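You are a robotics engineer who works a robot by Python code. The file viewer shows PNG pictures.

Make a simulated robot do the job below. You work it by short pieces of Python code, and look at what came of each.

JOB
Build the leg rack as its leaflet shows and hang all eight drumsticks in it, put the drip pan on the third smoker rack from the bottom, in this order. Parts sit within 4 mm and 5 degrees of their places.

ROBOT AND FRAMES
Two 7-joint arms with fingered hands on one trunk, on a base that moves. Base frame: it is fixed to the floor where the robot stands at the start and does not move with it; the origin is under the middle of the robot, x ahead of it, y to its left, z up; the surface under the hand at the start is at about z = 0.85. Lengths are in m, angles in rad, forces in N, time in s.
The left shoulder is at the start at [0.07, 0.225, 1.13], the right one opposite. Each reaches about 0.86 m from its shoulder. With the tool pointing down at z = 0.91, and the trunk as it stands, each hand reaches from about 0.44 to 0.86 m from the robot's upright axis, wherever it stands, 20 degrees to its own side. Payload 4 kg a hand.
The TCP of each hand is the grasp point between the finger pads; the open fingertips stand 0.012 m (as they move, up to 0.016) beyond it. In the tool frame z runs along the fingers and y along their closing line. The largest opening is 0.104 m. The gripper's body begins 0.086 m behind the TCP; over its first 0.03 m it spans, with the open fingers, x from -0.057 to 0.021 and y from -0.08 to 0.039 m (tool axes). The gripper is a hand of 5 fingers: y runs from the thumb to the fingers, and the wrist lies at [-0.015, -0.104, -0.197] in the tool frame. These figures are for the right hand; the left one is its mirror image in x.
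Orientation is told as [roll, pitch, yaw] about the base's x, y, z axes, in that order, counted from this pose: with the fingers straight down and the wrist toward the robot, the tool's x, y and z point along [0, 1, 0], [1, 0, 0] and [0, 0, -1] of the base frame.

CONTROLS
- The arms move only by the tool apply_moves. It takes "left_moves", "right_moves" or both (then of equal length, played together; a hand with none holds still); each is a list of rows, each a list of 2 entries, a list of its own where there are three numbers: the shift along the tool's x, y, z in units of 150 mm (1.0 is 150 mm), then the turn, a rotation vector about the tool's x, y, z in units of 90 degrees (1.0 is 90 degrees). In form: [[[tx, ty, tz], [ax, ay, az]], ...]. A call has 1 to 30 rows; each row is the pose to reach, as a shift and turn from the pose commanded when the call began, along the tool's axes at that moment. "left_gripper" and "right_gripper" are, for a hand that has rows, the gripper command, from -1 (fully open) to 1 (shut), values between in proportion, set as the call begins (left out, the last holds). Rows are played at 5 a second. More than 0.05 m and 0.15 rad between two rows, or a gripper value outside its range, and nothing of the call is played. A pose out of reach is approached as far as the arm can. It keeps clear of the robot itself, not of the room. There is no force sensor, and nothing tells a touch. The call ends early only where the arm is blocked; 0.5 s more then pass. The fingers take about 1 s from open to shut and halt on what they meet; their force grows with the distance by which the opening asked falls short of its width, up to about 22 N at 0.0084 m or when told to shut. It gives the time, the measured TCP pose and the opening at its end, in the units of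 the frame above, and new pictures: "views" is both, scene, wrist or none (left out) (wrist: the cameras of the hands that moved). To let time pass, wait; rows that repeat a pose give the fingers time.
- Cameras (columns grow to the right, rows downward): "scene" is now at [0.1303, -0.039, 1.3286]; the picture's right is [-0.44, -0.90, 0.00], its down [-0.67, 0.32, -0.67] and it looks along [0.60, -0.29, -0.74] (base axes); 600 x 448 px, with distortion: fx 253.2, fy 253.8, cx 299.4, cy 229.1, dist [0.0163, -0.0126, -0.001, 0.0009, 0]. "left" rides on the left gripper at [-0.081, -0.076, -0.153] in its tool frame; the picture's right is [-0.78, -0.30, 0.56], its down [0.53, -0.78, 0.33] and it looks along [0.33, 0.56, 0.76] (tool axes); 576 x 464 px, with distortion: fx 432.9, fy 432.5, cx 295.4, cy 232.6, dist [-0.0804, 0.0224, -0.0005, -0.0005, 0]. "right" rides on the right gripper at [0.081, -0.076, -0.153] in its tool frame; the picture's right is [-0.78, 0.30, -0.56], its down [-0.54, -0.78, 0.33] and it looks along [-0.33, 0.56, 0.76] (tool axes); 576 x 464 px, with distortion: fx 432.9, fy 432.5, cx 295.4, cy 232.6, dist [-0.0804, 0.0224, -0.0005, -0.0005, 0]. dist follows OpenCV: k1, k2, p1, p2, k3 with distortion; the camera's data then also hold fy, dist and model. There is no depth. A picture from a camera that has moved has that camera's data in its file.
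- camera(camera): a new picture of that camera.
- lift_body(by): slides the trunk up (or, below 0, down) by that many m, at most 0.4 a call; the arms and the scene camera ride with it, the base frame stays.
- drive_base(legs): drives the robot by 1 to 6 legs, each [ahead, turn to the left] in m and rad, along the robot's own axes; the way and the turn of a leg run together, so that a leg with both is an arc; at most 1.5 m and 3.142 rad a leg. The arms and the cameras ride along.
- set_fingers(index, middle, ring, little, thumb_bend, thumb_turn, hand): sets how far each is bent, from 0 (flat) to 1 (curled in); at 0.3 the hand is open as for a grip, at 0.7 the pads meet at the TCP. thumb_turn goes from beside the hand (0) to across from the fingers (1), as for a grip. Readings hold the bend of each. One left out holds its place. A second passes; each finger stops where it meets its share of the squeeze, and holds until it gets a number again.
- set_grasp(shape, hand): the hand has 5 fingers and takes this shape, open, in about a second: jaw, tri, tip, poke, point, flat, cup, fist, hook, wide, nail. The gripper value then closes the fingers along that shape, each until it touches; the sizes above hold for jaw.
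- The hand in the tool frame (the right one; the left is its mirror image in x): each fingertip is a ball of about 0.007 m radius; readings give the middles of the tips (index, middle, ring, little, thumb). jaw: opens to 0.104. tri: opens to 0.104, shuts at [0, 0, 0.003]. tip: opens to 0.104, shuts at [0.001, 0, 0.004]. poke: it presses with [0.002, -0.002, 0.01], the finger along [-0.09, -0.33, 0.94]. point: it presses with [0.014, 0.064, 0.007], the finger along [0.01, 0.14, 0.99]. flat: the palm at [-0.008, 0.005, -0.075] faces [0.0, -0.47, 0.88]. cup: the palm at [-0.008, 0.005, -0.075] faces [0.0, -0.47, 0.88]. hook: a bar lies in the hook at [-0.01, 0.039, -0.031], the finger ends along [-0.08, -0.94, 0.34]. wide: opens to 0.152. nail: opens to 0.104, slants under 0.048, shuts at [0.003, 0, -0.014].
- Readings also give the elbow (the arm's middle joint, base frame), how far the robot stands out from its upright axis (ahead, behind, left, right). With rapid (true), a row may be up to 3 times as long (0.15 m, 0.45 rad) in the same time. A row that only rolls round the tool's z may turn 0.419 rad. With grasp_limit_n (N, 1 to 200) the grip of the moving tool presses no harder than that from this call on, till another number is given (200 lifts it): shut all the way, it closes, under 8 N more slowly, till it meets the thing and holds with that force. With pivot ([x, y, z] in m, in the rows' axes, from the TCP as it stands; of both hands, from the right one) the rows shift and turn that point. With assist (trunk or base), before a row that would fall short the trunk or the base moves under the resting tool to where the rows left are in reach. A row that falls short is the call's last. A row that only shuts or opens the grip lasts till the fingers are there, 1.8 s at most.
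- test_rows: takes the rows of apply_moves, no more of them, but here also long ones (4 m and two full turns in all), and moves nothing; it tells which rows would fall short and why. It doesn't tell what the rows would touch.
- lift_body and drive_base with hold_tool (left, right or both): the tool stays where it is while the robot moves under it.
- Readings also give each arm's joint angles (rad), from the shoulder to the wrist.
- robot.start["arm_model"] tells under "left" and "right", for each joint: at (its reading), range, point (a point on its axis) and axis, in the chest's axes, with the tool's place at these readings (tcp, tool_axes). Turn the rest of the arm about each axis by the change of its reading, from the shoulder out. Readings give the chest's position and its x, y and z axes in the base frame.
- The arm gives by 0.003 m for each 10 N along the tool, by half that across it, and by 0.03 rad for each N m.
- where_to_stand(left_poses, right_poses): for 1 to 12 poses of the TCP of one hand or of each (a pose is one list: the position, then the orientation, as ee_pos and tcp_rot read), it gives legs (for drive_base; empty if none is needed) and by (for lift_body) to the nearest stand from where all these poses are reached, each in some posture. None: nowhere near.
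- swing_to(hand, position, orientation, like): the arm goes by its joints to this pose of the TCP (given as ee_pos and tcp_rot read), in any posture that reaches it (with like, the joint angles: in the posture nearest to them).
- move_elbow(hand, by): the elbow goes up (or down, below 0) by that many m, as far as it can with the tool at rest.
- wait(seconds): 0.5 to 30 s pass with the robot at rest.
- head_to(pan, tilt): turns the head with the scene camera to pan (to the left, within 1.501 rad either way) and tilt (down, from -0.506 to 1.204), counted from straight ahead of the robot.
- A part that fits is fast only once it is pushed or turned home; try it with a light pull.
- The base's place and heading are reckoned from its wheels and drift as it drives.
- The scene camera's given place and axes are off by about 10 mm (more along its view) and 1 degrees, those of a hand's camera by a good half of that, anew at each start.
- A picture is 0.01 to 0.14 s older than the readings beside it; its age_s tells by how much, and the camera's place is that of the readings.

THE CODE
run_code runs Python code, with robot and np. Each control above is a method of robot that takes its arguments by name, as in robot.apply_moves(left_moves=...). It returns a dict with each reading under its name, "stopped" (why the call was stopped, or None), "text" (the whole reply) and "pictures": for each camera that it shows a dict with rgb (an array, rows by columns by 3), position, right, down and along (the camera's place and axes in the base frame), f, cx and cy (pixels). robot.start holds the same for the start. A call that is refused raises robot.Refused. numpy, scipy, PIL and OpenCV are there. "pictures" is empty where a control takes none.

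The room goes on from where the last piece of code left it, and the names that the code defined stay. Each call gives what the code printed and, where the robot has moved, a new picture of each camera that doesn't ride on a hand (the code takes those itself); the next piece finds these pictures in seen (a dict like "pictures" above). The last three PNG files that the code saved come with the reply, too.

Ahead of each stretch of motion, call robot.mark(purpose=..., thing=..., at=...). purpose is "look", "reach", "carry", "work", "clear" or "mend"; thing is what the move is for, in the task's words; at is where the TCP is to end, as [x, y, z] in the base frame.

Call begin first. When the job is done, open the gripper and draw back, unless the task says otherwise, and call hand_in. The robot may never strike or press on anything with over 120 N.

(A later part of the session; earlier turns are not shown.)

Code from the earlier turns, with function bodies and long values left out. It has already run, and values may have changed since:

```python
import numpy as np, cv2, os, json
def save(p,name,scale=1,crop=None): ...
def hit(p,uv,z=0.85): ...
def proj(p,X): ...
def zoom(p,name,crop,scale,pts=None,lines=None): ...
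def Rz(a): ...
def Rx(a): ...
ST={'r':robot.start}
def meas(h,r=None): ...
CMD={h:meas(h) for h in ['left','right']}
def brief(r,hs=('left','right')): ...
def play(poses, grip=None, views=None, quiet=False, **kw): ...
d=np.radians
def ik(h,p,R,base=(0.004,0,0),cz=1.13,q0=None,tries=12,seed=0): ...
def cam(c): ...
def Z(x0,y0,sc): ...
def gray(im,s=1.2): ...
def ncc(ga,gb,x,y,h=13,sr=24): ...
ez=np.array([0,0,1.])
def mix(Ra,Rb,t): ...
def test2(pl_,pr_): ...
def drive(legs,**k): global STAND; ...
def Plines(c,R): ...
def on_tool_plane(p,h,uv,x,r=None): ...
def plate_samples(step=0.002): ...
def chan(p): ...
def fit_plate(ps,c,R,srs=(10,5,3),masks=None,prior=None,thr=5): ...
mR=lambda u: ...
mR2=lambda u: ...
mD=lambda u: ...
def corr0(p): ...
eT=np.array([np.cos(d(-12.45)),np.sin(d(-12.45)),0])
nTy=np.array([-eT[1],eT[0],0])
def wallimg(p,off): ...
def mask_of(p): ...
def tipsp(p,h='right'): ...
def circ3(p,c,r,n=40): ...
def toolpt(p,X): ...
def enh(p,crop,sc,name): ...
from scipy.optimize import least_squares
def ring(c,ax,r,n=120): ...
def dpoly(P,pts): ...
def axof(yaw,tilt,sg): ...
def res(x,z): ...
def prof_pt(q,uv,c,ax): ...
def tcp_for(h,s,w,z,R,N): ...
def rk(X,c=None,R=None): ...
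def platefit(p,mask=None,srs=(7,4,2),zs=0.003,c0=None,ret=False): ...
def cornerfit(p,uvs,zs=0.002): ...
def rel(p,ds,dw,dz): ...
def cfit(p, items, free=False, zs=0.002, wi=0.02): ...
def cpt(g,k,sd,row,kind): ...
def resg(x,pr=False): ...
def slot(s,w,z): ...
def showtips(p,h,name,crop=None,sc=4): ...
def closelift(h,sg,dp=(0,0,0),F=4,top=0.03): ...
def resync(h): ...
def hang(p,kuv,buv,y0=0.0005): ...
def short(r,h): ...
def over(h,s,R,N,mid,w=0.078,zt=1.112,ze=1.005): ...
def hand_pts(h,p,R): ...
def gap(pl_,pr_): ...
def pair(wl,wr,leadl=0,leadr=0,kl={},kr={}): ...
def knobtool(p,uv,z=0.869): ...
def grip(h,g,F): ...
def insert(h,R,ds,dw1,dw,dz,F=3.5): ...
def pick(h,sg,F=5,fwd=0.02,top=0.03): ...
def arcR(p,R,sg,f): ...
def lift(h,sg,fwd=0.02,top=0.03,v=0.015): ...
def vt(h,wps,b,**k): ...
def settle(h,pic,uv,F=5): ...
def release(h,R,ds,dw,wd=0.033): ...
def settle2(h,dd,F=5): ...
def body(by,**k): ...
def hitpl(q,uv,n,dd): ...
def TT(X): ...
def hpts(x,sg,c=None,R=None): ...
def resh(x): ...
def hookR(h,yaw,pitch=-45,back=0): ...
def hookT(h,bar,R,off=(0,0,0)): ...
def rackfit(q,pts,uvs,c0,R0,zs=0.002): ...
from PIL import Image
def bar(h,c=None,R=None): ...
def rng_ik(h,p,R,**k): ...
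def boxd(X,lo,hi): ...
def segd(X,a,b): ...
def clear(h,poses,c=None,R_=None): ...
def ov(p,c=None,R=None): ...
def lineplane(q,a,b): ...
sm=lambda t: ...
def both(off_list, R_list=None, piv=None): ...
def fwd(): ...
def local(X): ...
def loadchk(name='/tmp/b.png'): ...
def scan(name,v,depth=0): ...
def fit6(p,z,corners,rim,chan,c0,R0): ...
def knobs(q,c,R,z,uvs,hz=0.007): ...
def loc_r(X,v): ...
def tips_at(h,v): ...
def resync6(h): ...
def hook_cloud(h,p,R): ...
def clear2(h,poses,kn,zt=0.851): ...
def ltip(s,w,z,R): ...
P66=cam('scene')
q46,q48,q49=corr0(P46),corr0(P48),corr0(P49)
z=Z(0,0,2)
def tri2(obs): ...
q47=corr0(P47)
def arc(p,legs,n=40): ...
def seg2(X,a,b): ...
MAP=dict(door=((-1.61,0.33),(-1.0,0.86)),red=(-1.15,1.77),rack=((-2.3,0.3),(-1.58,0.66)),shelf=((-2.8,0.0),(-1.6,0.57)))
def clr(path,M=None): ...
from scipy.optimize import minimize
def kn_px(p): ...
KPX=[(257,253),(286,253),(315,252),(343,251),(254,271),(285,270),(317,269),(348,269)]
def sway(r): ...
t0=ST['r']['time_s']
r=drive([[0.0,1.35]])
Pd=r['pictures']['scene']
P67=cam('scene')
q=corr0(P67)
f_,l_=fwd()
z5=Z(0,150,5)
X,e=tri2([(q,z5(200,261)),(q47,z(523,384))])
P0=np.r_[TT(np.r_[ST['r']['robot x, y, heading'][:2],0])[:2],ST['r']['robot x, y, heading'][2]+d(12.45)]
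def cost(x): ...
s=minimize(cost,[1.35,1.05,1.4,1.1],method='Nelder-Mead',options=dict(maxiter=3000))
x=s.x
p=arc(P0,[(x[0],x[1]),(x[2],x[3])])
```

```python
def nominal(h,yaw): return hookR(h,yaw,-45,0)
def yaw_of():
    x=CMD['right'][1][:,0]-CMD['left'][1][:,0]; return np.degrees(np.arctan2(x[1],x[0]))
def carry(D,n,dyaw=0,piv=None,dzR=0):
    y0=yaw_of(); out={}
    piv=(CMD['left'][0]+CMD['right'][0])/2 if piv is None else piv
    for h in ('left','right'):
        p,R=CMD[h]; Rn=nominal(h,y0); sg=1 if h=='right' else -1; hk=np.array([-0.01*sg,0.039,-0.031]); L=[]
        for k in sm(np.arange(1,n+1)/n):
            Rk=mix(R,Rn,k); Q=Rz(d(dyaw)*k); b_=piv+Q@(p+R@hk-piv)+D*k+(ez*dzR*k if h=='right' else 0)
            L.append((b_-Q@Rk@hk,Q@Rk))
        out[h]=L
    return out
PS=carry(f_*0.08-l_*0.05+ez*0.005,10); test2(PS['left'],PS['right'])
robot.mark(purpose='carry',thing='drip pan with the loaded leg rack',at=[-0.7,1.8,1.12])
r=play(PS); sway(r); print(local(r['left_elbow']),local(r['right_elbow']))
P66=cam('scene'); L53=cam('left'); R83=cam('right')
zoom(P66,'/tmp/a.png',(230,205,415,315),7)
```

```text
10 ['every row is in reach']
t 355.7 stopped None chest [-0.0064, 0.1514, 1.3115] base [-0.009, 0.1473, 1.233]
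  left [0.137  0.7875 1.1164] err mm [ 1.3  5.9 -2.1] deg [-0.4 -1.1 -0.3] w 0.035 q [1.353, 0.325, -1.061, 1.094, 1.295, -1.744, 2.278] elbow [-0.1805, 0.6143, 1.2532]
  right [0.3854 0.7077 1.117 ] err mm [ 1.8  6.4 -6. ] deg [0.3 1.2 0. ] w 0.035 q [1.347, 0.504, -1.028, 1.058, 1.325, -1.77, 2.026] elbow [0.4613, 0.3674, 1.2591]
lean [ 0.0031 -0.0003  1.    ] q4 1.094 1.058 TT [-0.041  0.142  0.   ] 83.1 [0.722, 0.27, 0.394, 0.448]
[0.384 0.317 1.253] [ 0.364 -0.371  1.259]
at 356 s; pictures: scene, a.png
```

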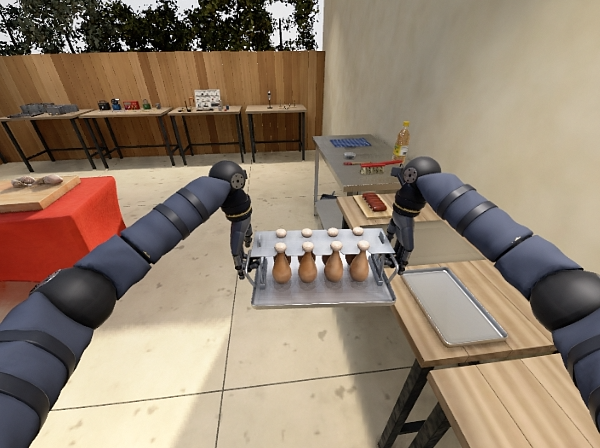

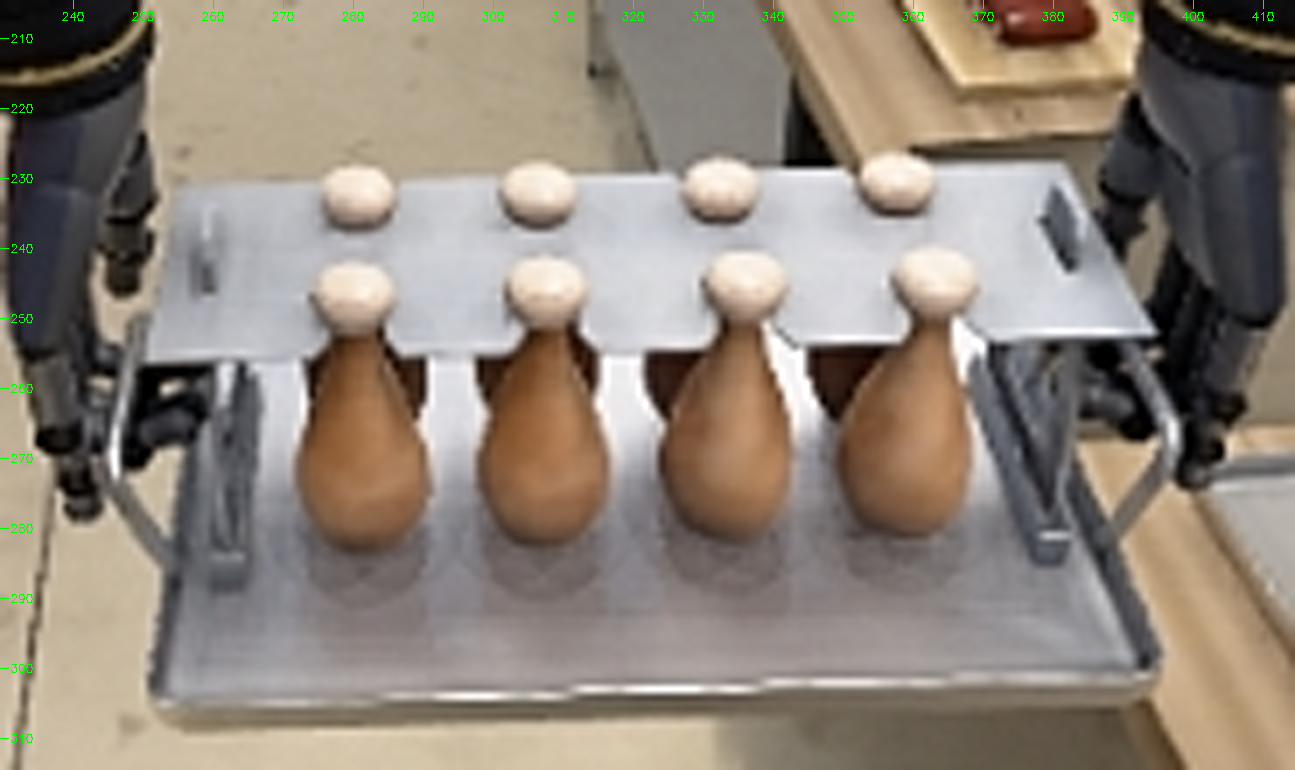

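```python
KPX=[(281,232),(306,232),(332,231),(358,230),(280,246),(308,246),(336,245),(363,244)]
t0=ST['r']['time_s']
robot.mark(purpose='carry',thing='drip pan with the loaded leg rack',at=[-0.7,1.8,1.12])
r=drive([[1.24,1.15]]); print(r['time_s']-t0); sway(r)
Pd=r['pictures']['scene']; print(kn_px(Pd))
zoom(Pd,'/tmp/a.png',(230,205,415,315),7)
L62,R91=loadchk()
```

```text
t 372.8 stopped None chest [-0.2875, 1.2729, 1.3117] base [-0.2817, 1.2657, 2.363]
  left [-0.8023  1.6737  1.1135] err mm [-8.7  6.5 -5. ] deg [ 0.6 -0.7 -0. ] w 0.035 q [1.351, 0.325, -1.061, 1.093, 1.293, -1.745, 2.278] elbow [-0.7744, 1.3144, 1.2529]
  right [-0.6237  1.8637  1.1138] err mm [-8.5  6.6 -9.2] deg [-0.9  0.5  0.1] w 0.0353 q [1.347, 0.503, -1.03, 1.061, 1.319, -1.77, 2.028] elbow [-0.2811, 1.7836, 1.2533]
['cut short']
17.100000000000023
lean [ 0.0068 -0.0003  1.    ] q4 1.093 1.061 TT [-0.548  1.175  0.   ] 147.8 [0.726, 0.27, 0.394, 0.448]
[[ nan  nan  nan  nan  nan  nan  nan -0.3]
 [ nan  nan  nan  nan  nan  nan  nan  1.1]]
L [None, array([ 2.95, -6.12]), None, array([-2.52, -2.25])]
R [None, array([-0.24,  3.41]), None, None]
[0.56, 0.53, 0.54] [0.56, 0.52, 0.55]
at 373 s; pictures: scene, a.png, b.png
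```

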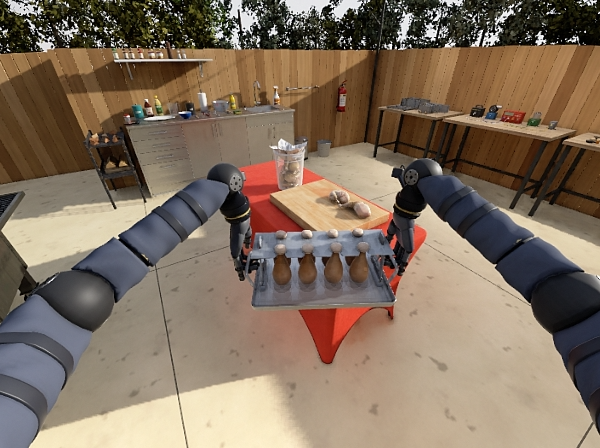

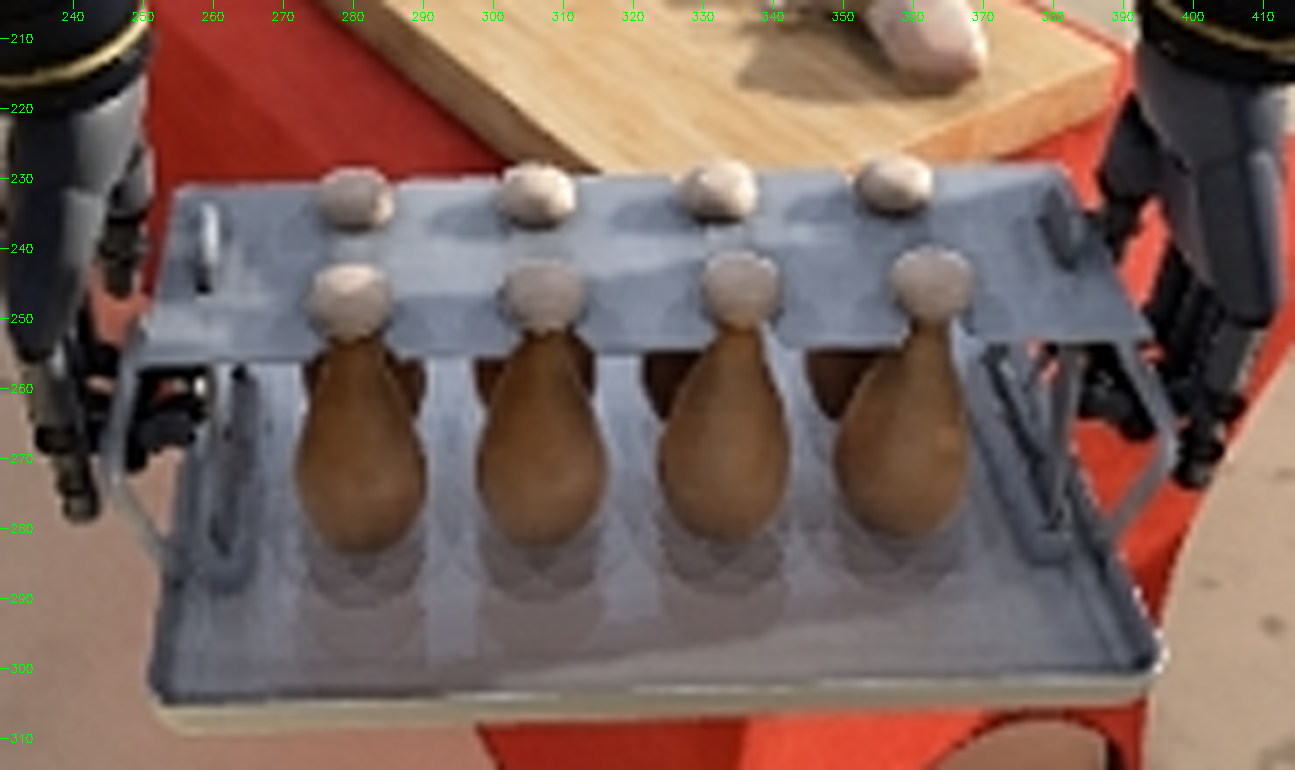

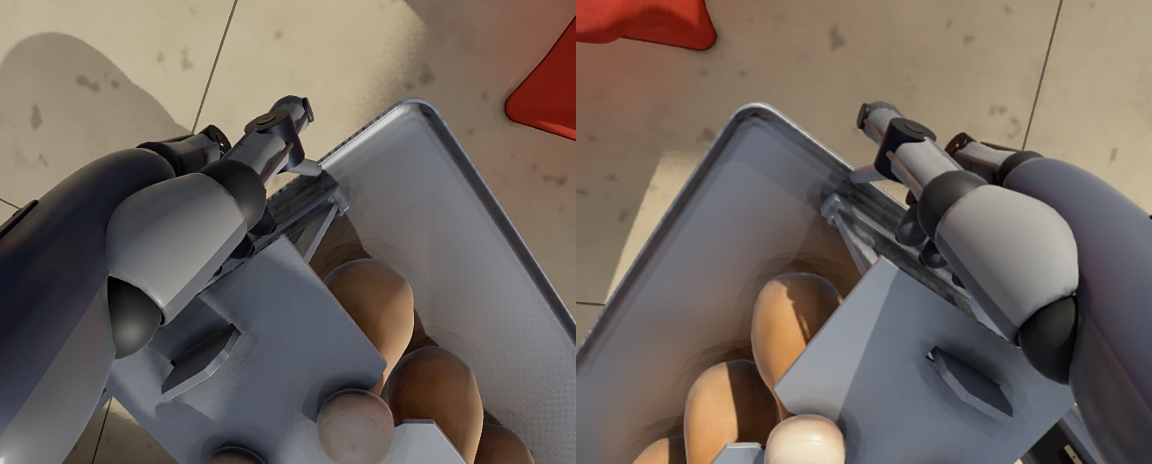

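```python
print(r['cut short']); print([l for l in r['text'].split('\n') if 'finger' not in l and 'bend' not in l])
P68=cam('scene')
robot.mark(purpose='look',thing='smoker door and third rack')
r=robot.head_to(pan=1.15,tilt=0.42); ST['r']=r; sway(r)
P69=cam('scene'); save(P69,'/tmp/a.png',2)
```

```text
leg 1
['time_s: 372.8', 'left_ee_pos: [-0.8023, 1.6737, 1.1135]', 'left_tcp_rot: [0.003, 0.802, -2.323]', 'left_gripper_width: 0.035', 'left_joint angles: [1.351, 0.325, -1.061, 1.093, 1.293, -1.745, 2.278]', 'left_elbow: [-0.7744, 1.3144, 1.2529]', 'right_ee_pos: [-0.6237, 1.8637, 1.1138]', 'right_tcp_rot: [-0.006, 0.802, 0.815]', 'right_gripper_width: 0.0353', 'right_joint angles: [1.347, 0.503, -1.03, 1.061, 1.319, -1.77, 2.028]', 'right_elbow: [-0.2811, 1.7836, 1.2533]', 'trunk travel left (down, up): [-0.807, 0.133]', 'robot x, y, heading: [-0.2817, 1.2657, 2.363]', 'stands out: [0.726, 0.27, 0.394, 0.448]', 'chest position: [-0.2875, 1.2729, 1.3117]', 'chest axes: [[-0.7128, 0.7013, -0.0068], [-0.7013, -0.7128, 0.0003], [-0.0046, 0.005, 1.0]]', 'head pan, tilt: [-0.002, 0.602]', 'cut short: leg 1']
lean [ 0.0033 -0.0003  1.    ] q4 1.105 1.065 TT [-0.548  1.175  0.   ] 147.8 [0.723, 0.27, 0.397, 0.45]
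at 376 s; pictures: scene, a.png
```

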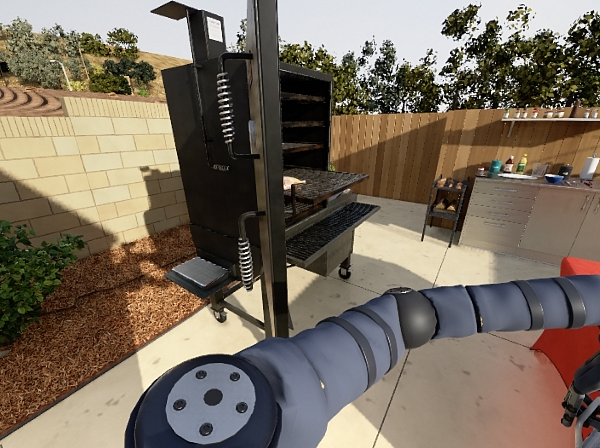

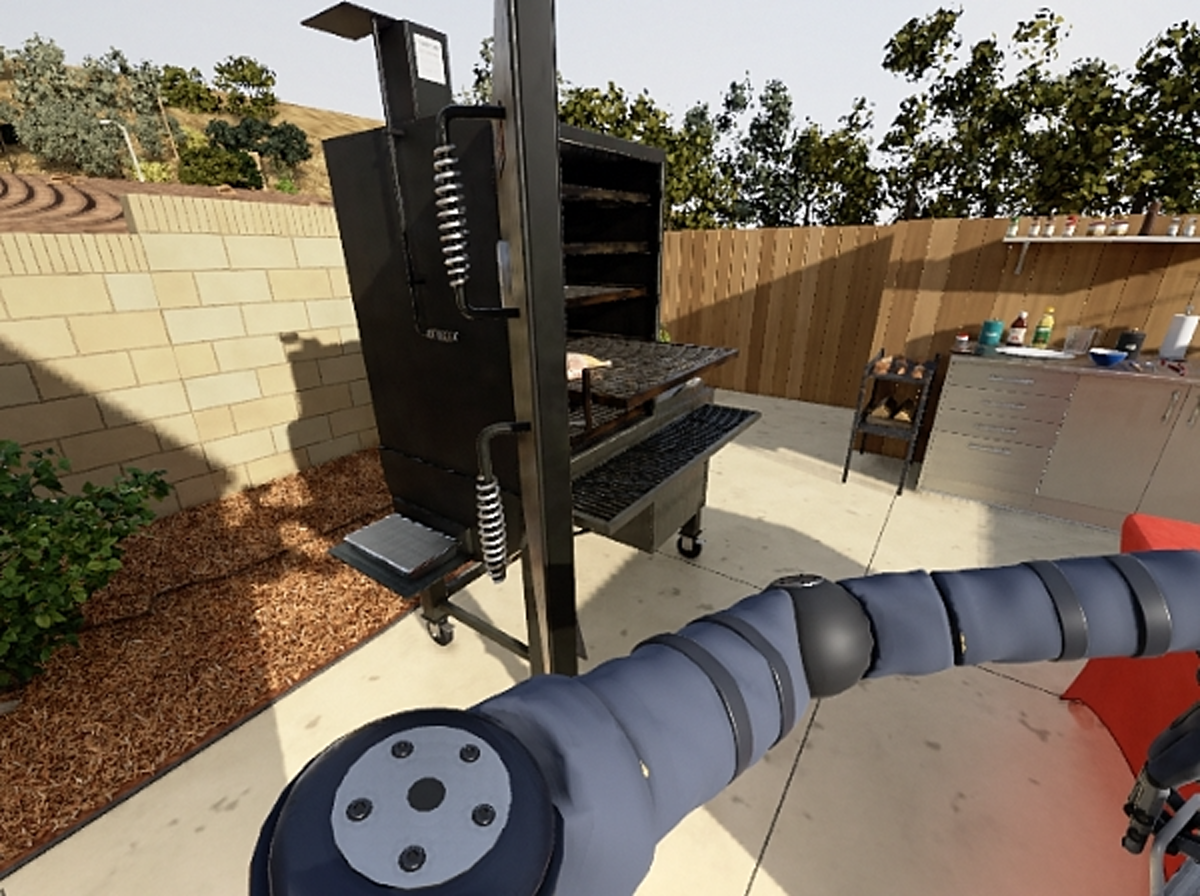

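```python
save(P69,'/tmp/a.png',8,(265,145,395,285))
q69=corr0(P69); q68=corr0(P68)
print(TT(np.array(q69['position'])))
# old-map points projected into the new picture
def fromTT(a,b,z_): return eT*a+nTy*b+ez*z_
print(np.round(proj(q69,[fromTT(-1.013,0.841,1.79),fromTT(-1.013,0.841,1.3),fromTT(-1.013,0.841,0.941),fromTT(-1.634,0.249,0),fromTT(-2.81,0.273,0),fromTT(-1.654,-0.349,0)])*2,0))
print('casters',[TT(hit(q69,z(*u),0)) for u in ((690,557),(441,645))],'old',[-2.81,0.273],[-1.654,-0.349])
print('red foot',TT(hit(q68,(328,363),0)),'red mid foot',TT(hit(q69,z(1062,695),0)),'red far corner',TT(hit(q69,z(1125,517),0.75)))
for nm,obs in (('low handle root',[(q69,z(527,428)),(q48,z(217,460))]),('up handle root',[(q69,z(502,113)),(q48,z(152,205))]),('up handle root2',[(q69,z(517,314)),(q48,z(190,367))])):
    X,e=tri2(obs); print(nm,TT(X),e)
```

```text
[-0.671  1.153  1.547]
[[ 480. -167.]
 [ 530.  506.]
 [ 548.  751.]
 [ 541.  716.]
 [ 685.  558.]
 [ 432.  647.]]
casters [array([-2.833,  0.289,  0.   ]), array([-1.68, -0.33, -0.  ])] old [-2.81, 0.273] [-1.654, -0.349]
red foot [-1.284  1.836  0.   ] red mid foot [-2.734  1.797  0.   ] red far corner [-2.683  1.742  0.75 ]
low handle root [-1.012  0.841  1.378] [array([-1.5,  3.6]), array([ 1. , -2.9])]
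up handle root [-1.044  0.808  1.654] [array([-3.2, -6. ]), array([3.7, 4.1])]
up handle root2 [-0.981  0.872  1.493] [array([0.1, 1.5]), array([-0.2, -1. ])]
at 376 s; pictures: a.png
```

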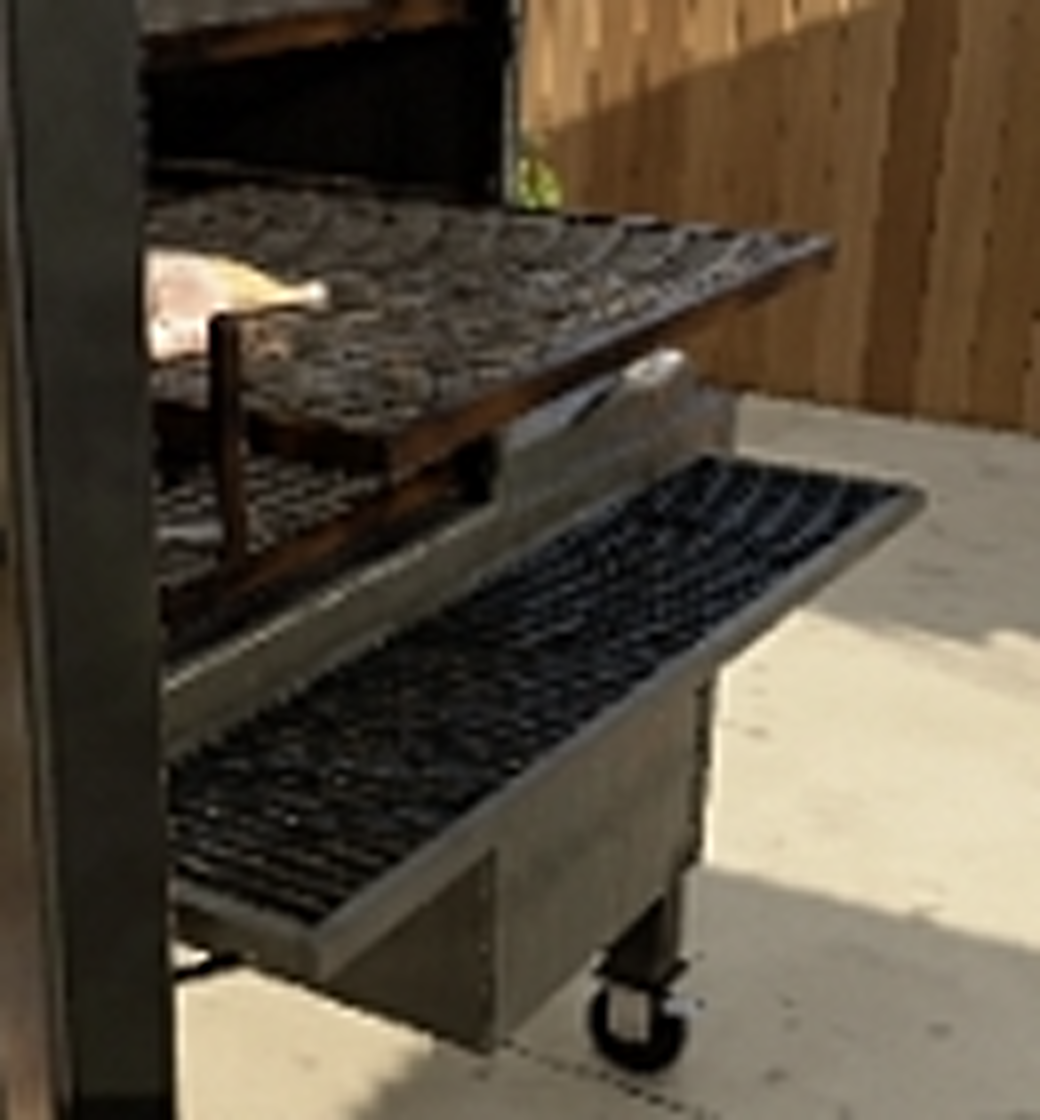

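```python
z8=Z(265,145,8); z6=Z(100,90,6)
obs={'rack near':(z8(390,440),z6(505,762)),'rack far':(z8(832,238),z6(860,615)),'bone end':(z8(318,294),z6(480,672)),'shelf near':(z8(318,935),z6(515,1112)),'shelf far':(z8(922,490),z6(982,772)),
 'caster':(z(690,557),z(488,580)),'caster2':(z(441,645),z(208,728)),'cab top far':(z(665,150),z(397,213)),'side shelf':(z(330,552),z(38,645)),'h1':(z(527,428),z(217,460)),'firebox':(z8(490,1050),z6(737,1198))}
def q48x(x):
    q=dict(q48); Q=Rz(x[2]); q['position']=np.array(q48['position'])+[x[0],x[1],0]
    for k in ('right','down','along'): q[k]=Q@np.array(q48[k])
    return q
def res(x):
    q=q48x(x); e=[]
    for k,(a,b_) in obs.items():
        X,er=tri2([(q69,a),(q,b_)]); e+=list((proj(q69,X)[0]-a))+list((proj(q,X)[0]-b_))
        if 'caster' in k: e.append(X[2]/0.02)
    return np.r_[e,x[0]/0.03,x[1]/0.03,x[2]/0.02]
s=least_squares(res,np.zeros(3),x_scale=0.01,loss='soft_l1'); print(s.x)
for k,(a,b_) in obs.items():
    X,e=tri2([(q69,a),(q48x(s.x),b_)]); print(k,TT(X),e)
for zt in (1.2,1.23,1.26): print(zt,[TT(hit(q69,z8(*u),zt)) for u in ((390,440),(832,238),(318,300))])
```

```text
[-0.0186  0.0234  0.0005]
rack near [-1.715  0.546  1.191] [array([ 0.1, -0.2]), array([-0. ,  0.2])]
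rack far [-2.398  0.585  1.2  ] [array([-0. ,  0.2]), array([-0. , -0.2])]
bone end [-1.986  0.323  1.205] [array([ 0. , -0.1]), array([-0. ,  0.1])]
shelf near [-1.705  0.498  0.832] [array([ 0.2, -0.3]), array([-0.1,  0.3])]
shelf far [-2.882  0.556  0.837] [array([ 0. , -0.2]), array([-0. ,  0.1])]
caster [-2.839  0.287 -0.004] [array([ 0., -0.]), array([-0.,  0.])]
caster2 [-1.676 -0.326  0.004] [array([-0.2,  0.1]), array([ 0.2, -0.2])]
cab top far [-2.48   0.241  1.83 ] [array([-0. , -0.1]), array([0. , 0.1])]
side shelf [-1.374 -0.401  0.607] [array([-0.1,  0.1]), array([ 0.2, -0.1])]
h1 [-1.124  0.744  1.333] [array([-0.1,  0.2]), array([ 0.1, -0.2])]
firebox [-2.468  0.25   0.225] [array([ 0.2, -0.3]), array([-0.2,  0.4])]
1.2 [array([-1.686,  0.563,  1.2  ]), array([-2.404,  0.583,  1.2  ]), array([-1.983,  0.324,  1.2  ])]
1.23 [array([-1.598,  0.614,  1.23 ]), array([-2.254,  0.633,  1.23 ]), array([-1.87 ,  0.396,  1.23 ])]
1.26 [array([-1.51 ,  0.665,  1.26 ]), array([-2.104,  0.682,  1.26 ]), array([-1.756,  0.468,  1.26 ])]
at 376 s; pictures: none, as the robot has not moved
```

```python
MAP=dict(door=((-1.63,0.33),(-1.03,0.86)),red=(-1.2,1.79),rack=((-2.42,0.2),(-1.68,0.60)))
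P0=np.r_[TT(np.r_[ST['r']['robot x, y, heading'][:2],0])[:2],ST['r']['robot x, y, heading'][2]+d(12.45)]
for L,T in ((1.2,0.85),(1.25,0.9),(1.3,0.9),(1.3,0.95),(1.35,0.95),(1.25,0.8),(1.35,0.85)):
    p=arc(P0,[(L,T)]); e=p[-1]; T2=d(267)-e[2]
    out=[]
    for R2 in (0.25,0.35):
        p2=arc(e,[(R2*T2,T2)]); out.append(np.round(p2[-1,:2],2))
    print(L,T,np.round(clr(p)[:3],2),np.round([*e[:2],np.degrees(e[2])],2),'max b',round(p[:,1].max(),2),out)
```

```text
1.2 0.85 [0.14 0.11 0.24] [ -1.7    1.33 196.48] max b 1.39 [array([-1.88,  1.11]), array([-1.95,  1.02])]
1.25 0.9 [0.14 0.11 0.21] [ -1.75   1.31 199.35] max b 1.39 [array([-1.92,  1.09]), array([-1.98,  1.  ])]
1.3 0.9 [0.14 0.1  0.21] [ -1.8    1.32 199.35] max b 1.4 [array([-1.96,  1.09]), array([-2.03,  1.  ])]
1.3 0.95 [0.14 0.11 0.17] [ -1.79   1.28 202.21] max b 1.39 [array([-1.95,  1.07]), array([-2.01,  0.98])]
1.35 0.95 [0.14 0.11 0.17] [ -1.84   1.29 202.21] max b 1.39 [array([-2.  ,  1.07]), array([-2.06,  0.98])]
1.25 0.8 [0.14 0.08 0.3 ] [ -1.75   1.37 193.62] max b 1.42 [array([-1.94,  1.14]), array([-2.02,  1.05])]
1.35 0.85 [0.14 0.08 0.26] [ -1.85   1.35 196.48] max b 1.42 [array([-2.02,  1.13]), array([-2.1 ,  1.04])]
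at 376 s; pictures: none, as the robot has not moved
```

```python
p=arc(P0,[(1.38,0.92)]); print(clr(p),p[-1])
e=p[-1]; at=fromTT(e[0]+0.64*np.cos(e[2]),e[1]+0.64*np.sin(e[2]),1.11)
t0=ST['r']['time_s']
robot.mark(purpose='carry',thing='drip pan with the loaded leg rack',at=[float(x) for x in at])
r=drive([[1.38,0.92]]); print(r['time_s']-t0,r.get('cut short')); sway(r)
L63,R92=loadchk()
P70=cam('scene'); save(P70,'/tmp/a.png',2)
```

```text
[0.139  0.0941 0.2022 0.606 ] [-1.8729  1.311   3.4993]
t 397.3 stopped None chest [-1.527, 1.6804, 1.3132] base [-1.5222, 1.6795, -3.007]
  left [-2.1604  1.522   1.1129] err mm [-7.7  2.8 -5.6] deg [ 1.7  0.6 -0.4] w 0.0353 q [1.339, 0.335, -1.052, 1.103, 1.293, -1.73, 2.274] elbow [-1.8591, 1.3166, 1.2482]
  right [-2.2015  1.7804  1.1137] err mm [-7.2  4.  -9.3] deg [-1.8 -0.  -0.2] w 0.0355 q [1.335, 0.511, -1.019, 1.066, 1.325, -1.756, 2.023] elbow [-1.9277, 2.0051, 1.2535]
['cut short']
21.80000000000001 leg 1
lean [ 0.0038 -0.0002  1.    ] q4 1.103 1.066 TT [-1.848  1.312  0.   ] -159.8 [0.723, 0.27, 0.398, 0.45]
L [array([-0.96,  1.37]), array([-0.05, -0.1 ]), None, None]
R [array([-2.38,  3.19]), array([-0.01,  1.19]), None, None]
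[0.56, 0.53, 0.54] [0.56, 0.52, 0.54]
at 398 s; pictures: scene, b.png, a.png
```

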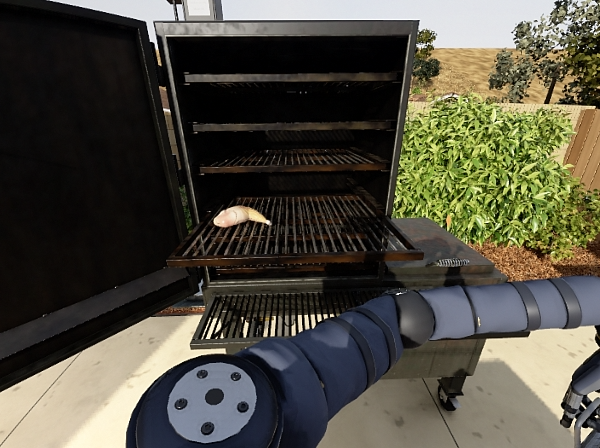

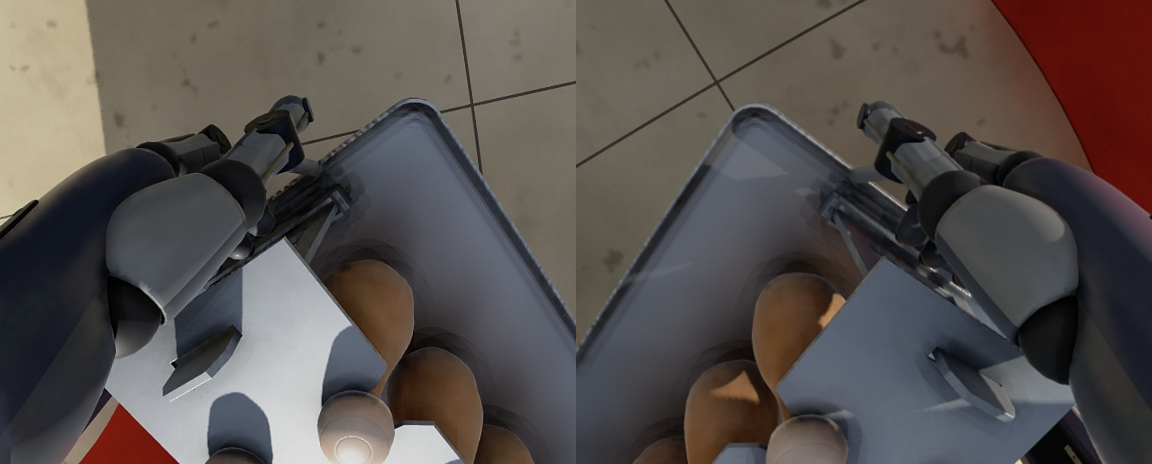

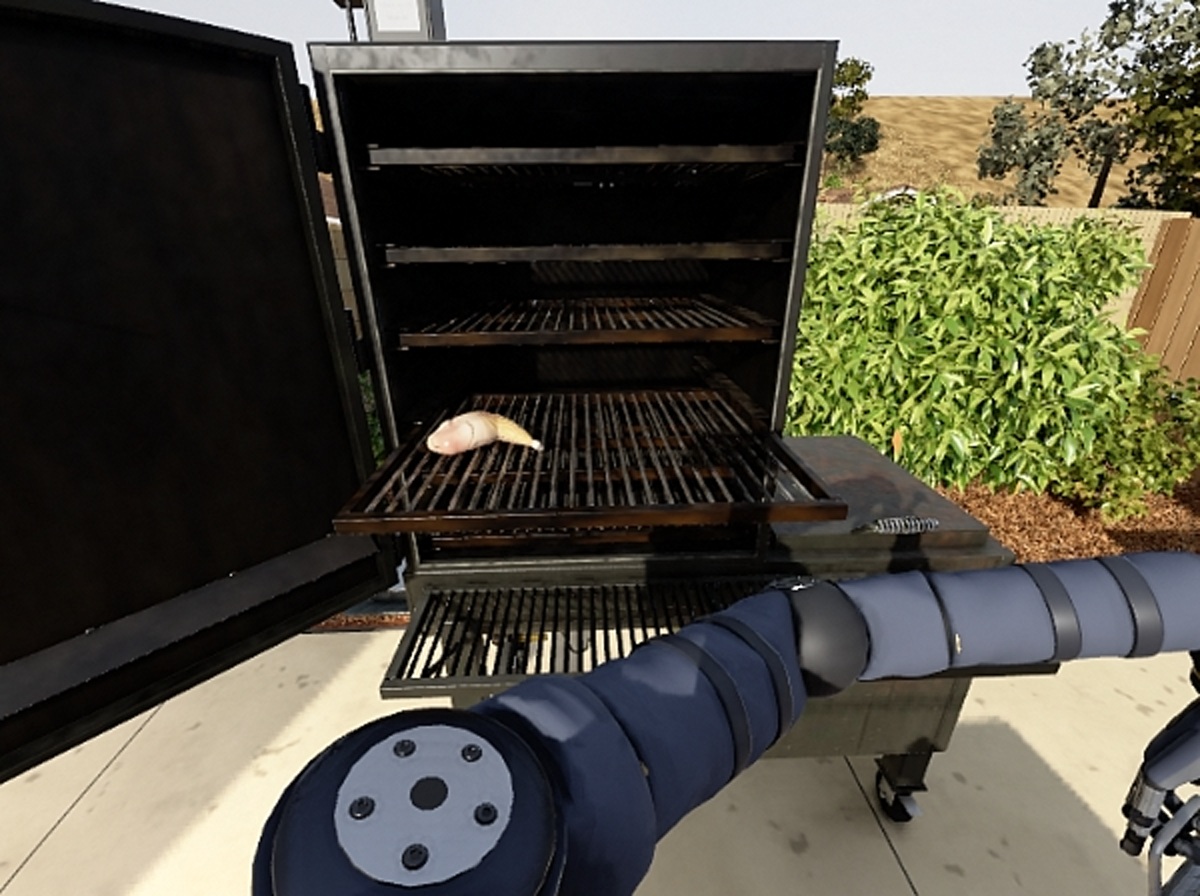

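```python
im=P70['rgb'][170:310,150:440].astype(float)/255
im=cv2.resize((np.clip(im*2.2,0,1)**0.6*255).astype(np.uint8),None,fx=4.5,fy=4.5,interpolation=cv2.INTER_CUBIC); Image.fromarray(im).save('/tmp/a.png')
im=P70['rgb'][10:180,150:440].astype(float)/255
im=cv2.resize((np.clip(im*2.2,0,1)**0.6*255).astype(np.uint8),None,fx=4.5,fy=4.5,interpolation=cv2.INTER_CUBIC); Image.fromarray(im).save('/tmp/b.png')
q70=corr0(P70); print(TT(np.array(q70['position'])))
o2={'rack near':(z8(390,440),z(334,519)),'rack far':(z8(832,238),z(847,503)),'bone end':(z8(318,294),z(538,446)),'shelf near':(z8(318,935),z(381,688)),'shelf far':(z8(922,490),z(1058,663)),'caster':(z(690,557),z(897,820)),'cab top far':(z(665,150),z(838,41))}
for k,(a,b_) in o2.items():
    X,e=tri2([(q69,a),(q70,b_)]); print(k,TT(X),e)
```

```text
[-1.907  1.202  1.547]
rack near [-1.61   0.607  1.226] [array([0. , 0.1]), array([ 0. , -0.1])]
rack far [-2.284  0.624  1.222] [array([0.2, 0.4]), array([-0.1, -1.1])]
bone end [-1.865  0.4    1.234] [array([0.1, 0.3]), array([-0. , -0.5])]
shelf near [-1.599  0.567  0.9  ] [array([0.6, 0.8]), array([ 0.2, -1.7])]
shelf far [-2.73   0.602  0.88 ] [array([0.5, 0.6]), array([-0.8, -2.2])]
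caster [-2.827  0.308 -0.005] [array([1.3, 1.2]), array([-1.3, -3.8])]
cab top far [-2.331  0.316  1.806] [array([ 0. , -0.1]), array([-0.1,  0.3])]
at 398 s; pictures: a.png, b.png
```

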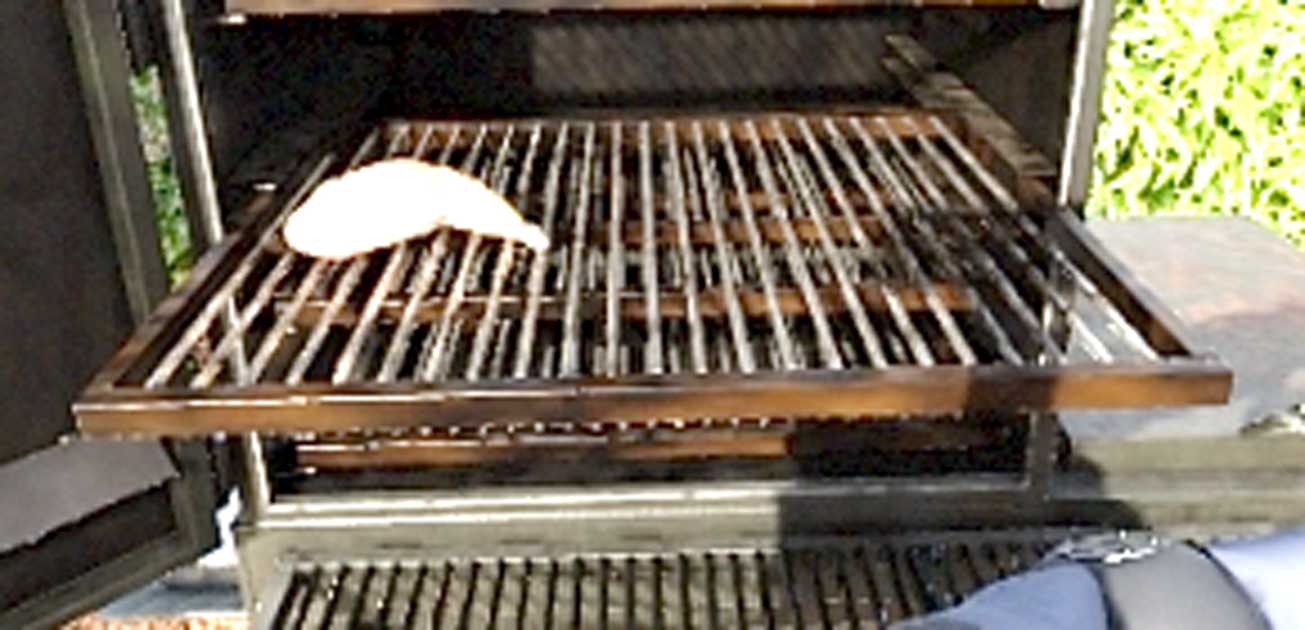

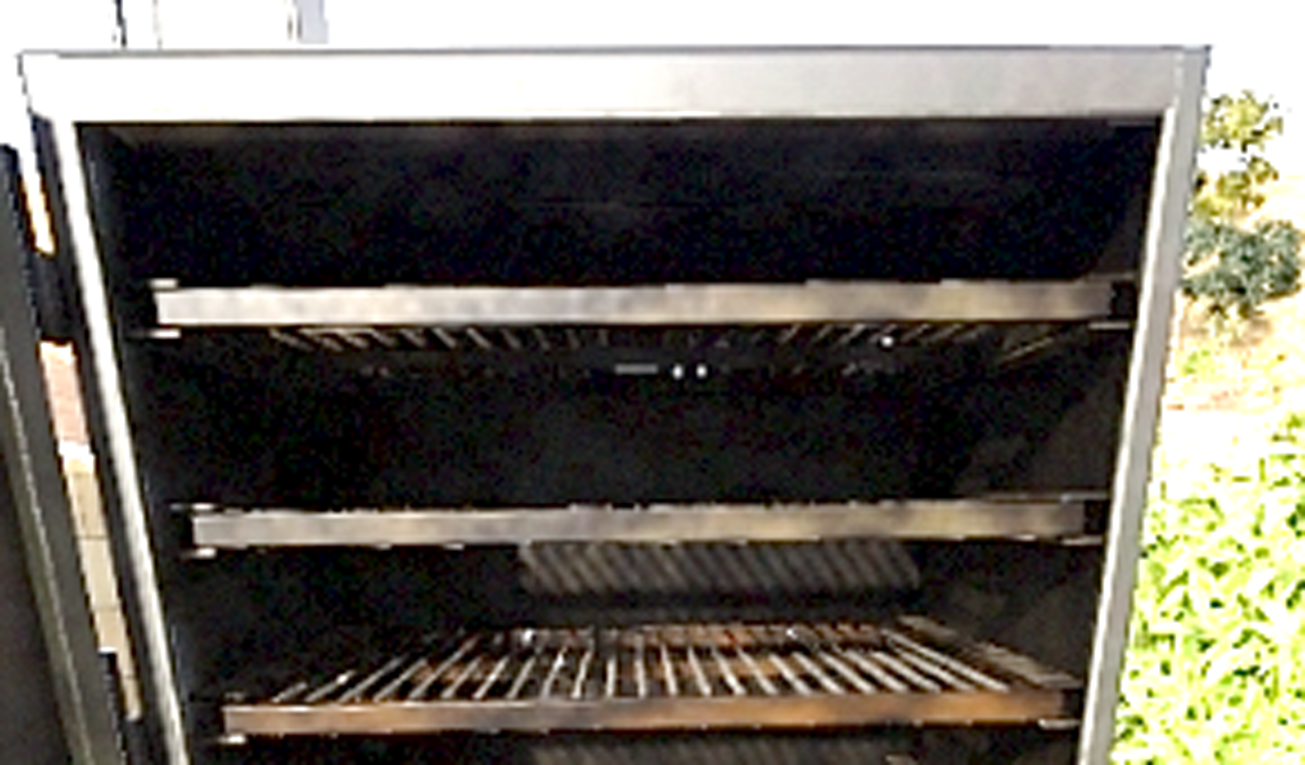

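```python
for h in ('left','right'): resync6(h)
f_,l_=fwd()
robot.mark(purpose='carry',thing='drip pan with the loaded leg rack',at=[float(x) for x in CMD['right'][0]-f_*0.08+ez*0.225])
r=body(0.125,hold_tool='both')
for h in ('left','right'): resync6(h)
print(local(meas('left')[0]),local(meas('right')[0]))
PS=carry(-f_*0.07+ez*0.225,18); test2(PS['left'],PS['right'])
```

```text
left resync dp [-2.7 -1.7 -5.7] dR [ 1.84  0.82 -0.43]
right resync dp [-3.   1.  -5.5] dR [-1.89  0.22 -0.21]
t 400.2 stopped None chest [-1.528, 1.6809, 1.4339] base [-1.522, 1.6796, -3.007]
  left [-2.1598  1.5203  1.1098] err mm [-4.4  2.8 -3.1] deg [ 0.9 -0.   0. ] w 0.0353 q [1.155, 0.325, -1.11, 1.031, 1.22, -1.508, 2.192] elbow [-1.8465, 1.3242, 1.3133]
  right [-2.1997  1.7811  1.1107] err mm [-2.4  3.8 -6.8] deg [-1.  -0.3 -0.1] w 0.0353 q [1.152, 0.49, -1.061, 0.986, 1.274, -1.527, 1.934] elbow [-1.9153, 1.9989, 1.3233]
left resync dp [0. 0. 0.] dR [0. 0. 0.]
right resync dp [ 0.2 -0.1 -0. ] dR [-0. -0. -0.]
[0.653 0.072 1.11 ] [ 0.658 -0.192  1.111]
18 ['every row is in reach']
at 400 s; pictures: scene
```

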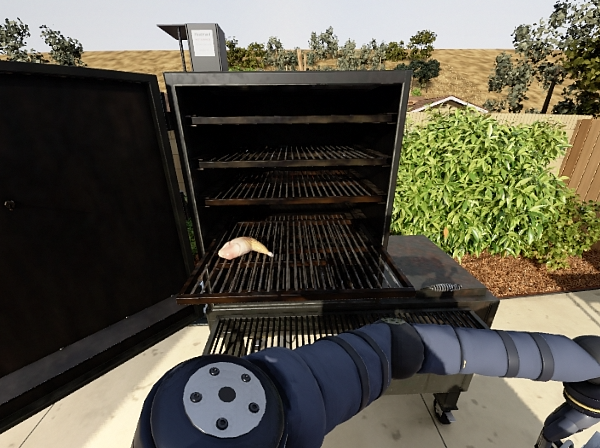

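```python
P71=cam('scene'); q71=corr0(P71); print(TT(np.array(q71['position'])))
def gam(p,crop,sc,name,k=2.0):
    x0,y0,x1,y1=crop; im=p['rgb'][y0:y1,x0:x1].astype(float)/255
    Image.fromarray(cv2.resize((np.clip(im*k,0,1)**0.65*255).astype(np.uint8),None,fx=sc,fy=sc,interpolation=cv2.INTER_CUBIC)).save(name)
gam(P71,(165,205,425,315),5,'/tmp/a.png',1.5); gam(P70,(160,185,430,275),5,'/tmp/b.png',1.5)
```

```text
[-1.907  1.202  1.669]
at 400 s; pictures: a.png, b.png
```

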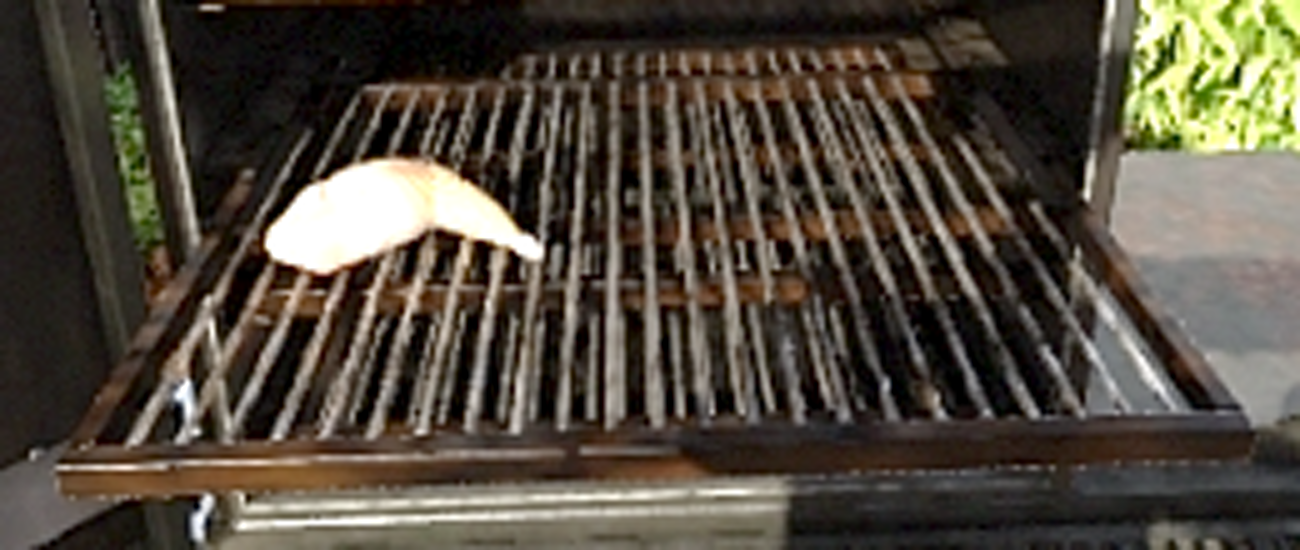

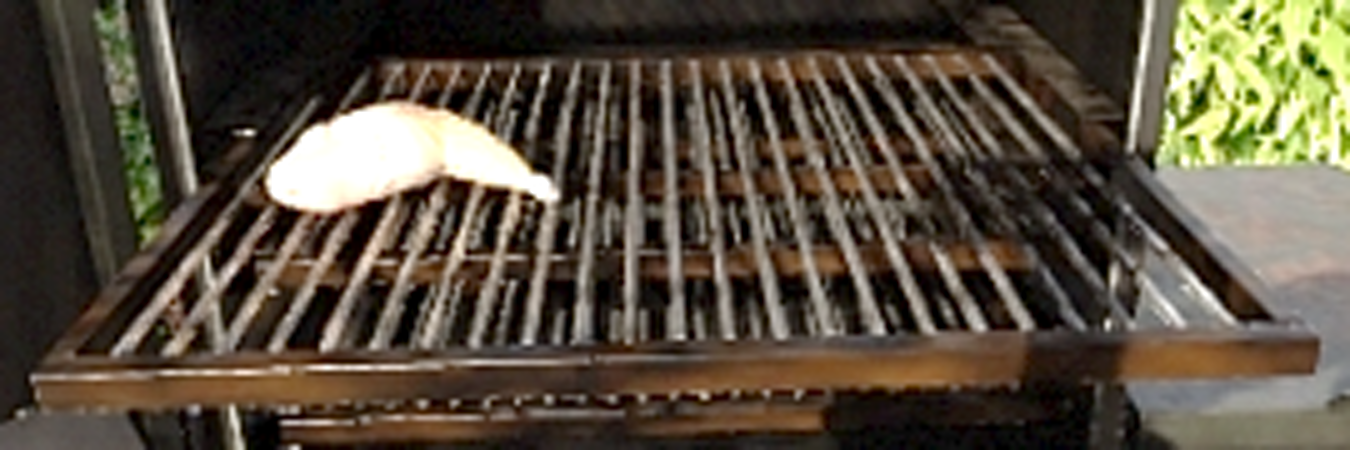

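```python
za=Z(165,205,5); zb=Z(160,185,5)
o3={'rack L top':(za(56,466),zb(32,378)),'rack R top':(za(1253,431),zb(1319,337)),'rack L bot':(za(60,494),zb(37,408)),'rack R bot':(za(1248,459),zb(1314,371)),'bone':(za(535,251),zb(549,192)),'meat end':(za(266,245),zb(266,185)),'bar back':(za(645,84),zb(635,61)),'bar front':(za(610,428),zb(632,342))}
for k,(a,b_) in o3.items():
    X,e=tri2([(q71,a),(q70,b_)]); print(k,TT(X),e)
g70,g71=gray(P70['rgb'],0.6),gray(P71['rgb'],0.6)
for nm,u,u2 in (('cab top R',(417,22),(411,71)),('cab top L',(156,23),(165,73))):
    X,e=tri2([(q70,u),(q71,u2)]); print(nm,TT(X),e)
```

```text
rack L top [-1.598  0.587  1.212] [array([-0.1,  0. ]), array([ 0.1, -0. ])]
rack R top [-2.273  0.643  1.227] [array([0.2, 0.1]), array([-0.2, -0. ])]
rack L bot [-1.6    0.593  1.197] [array([-0.1,  0. ]), array([ 0.1, -0. ])]
rack R bot [-2.276  0.639  1.205] [array([0.3, 0.1]), array([-0.3, -0.1])]
bone [-1.867  0.395  1.229] [array([-0.1,  0. ]), array([ 0.1, -0. ])]
meat end [-1.676  0.38   1.237] [array([ 0.1, -0. ]), array([-0.1,  0. ])]
bar back [-1.949  0.133  1.248] [array([-3. ,  0.9]), array([ 3.2, -0.9])]
bar front [-1.915  0.59   1.216] [array([ 0.4, -0. ]), array([-0.5,  0. ])]
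cab top R [-2.33   0.311  1.805] [array([ 0.3, -0. ]), array([-0.3,  0. ])]
cab top L [-1.576  0.276  1.806] [array([-0.2, -0. ]), array([0.2, 0. ])]
at 400 s; pictures: none, as the robot has not moved
```

```python
robot.mark(purpose='carry',thing='drip pan with the loaded leg rack',at=[float(x) for x in PS['right'][-1][0]])
r=play(PS); sway(r); print(local(r['left_elbow']),local(r['right_elbow']),local(r['left_ee_pos']),local(r['right_ee_pos']))
r=robot.head_to(pan=-0.08,tilt=0.6); ST['r']=r
P72=cam('scene'); L64,R93=loadchk()
zoom(P72,'/tmp/a.png',(200,170,420,320),6)
```

```text
t 404.2 stopped None chest [-1.527, 1.6813, 1.4461] base [-1.522, 1.6796, -3.007]
  left [-2.0908  1.5299  1.3324] err mm [-4.6  2.8 -3.7] deg [ 0.7  0.3 -0.2] w 0.035 q [1.539, 0.494, -1.208, 1.433, 1.58, -1.784, 2.538] elbow [-1.8422, 1.2707, 1.445]
  right [-2.1293  1.7907  1.3355] err mm [-1.4  4.3 -5.3] deg [-0.9  0.1 -0.1] w 0.035 q [1.524, 0.71, -1.176, 1.424, 1.6, -1.819, 2.274] elbow [-1.9068, 2.0616, 1.444]
lean [ 0.0028 -0.0004  1.    ] q4 1.433 1.424 TT [-1.848  1.312  0.   ] -159.8 [0.652, 0.27, 0.442, 0.505]
[0.372 0.362 1.445] [ 0.33  -0.43   1.444] [0.584 0.072 1.332] [ 0.587 -0.192  1.336]
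L [array([2.57, 9.37]), array([0.08, 1.16]), None, None]
R [array([-1.58,  1.41]), array([-0.11,  2.19]), None, None]
[0.56, 0.53, 0.54] [0.56, 0.52, 0.54]
at 406 s; pictures: scene, b.png, a.png
```

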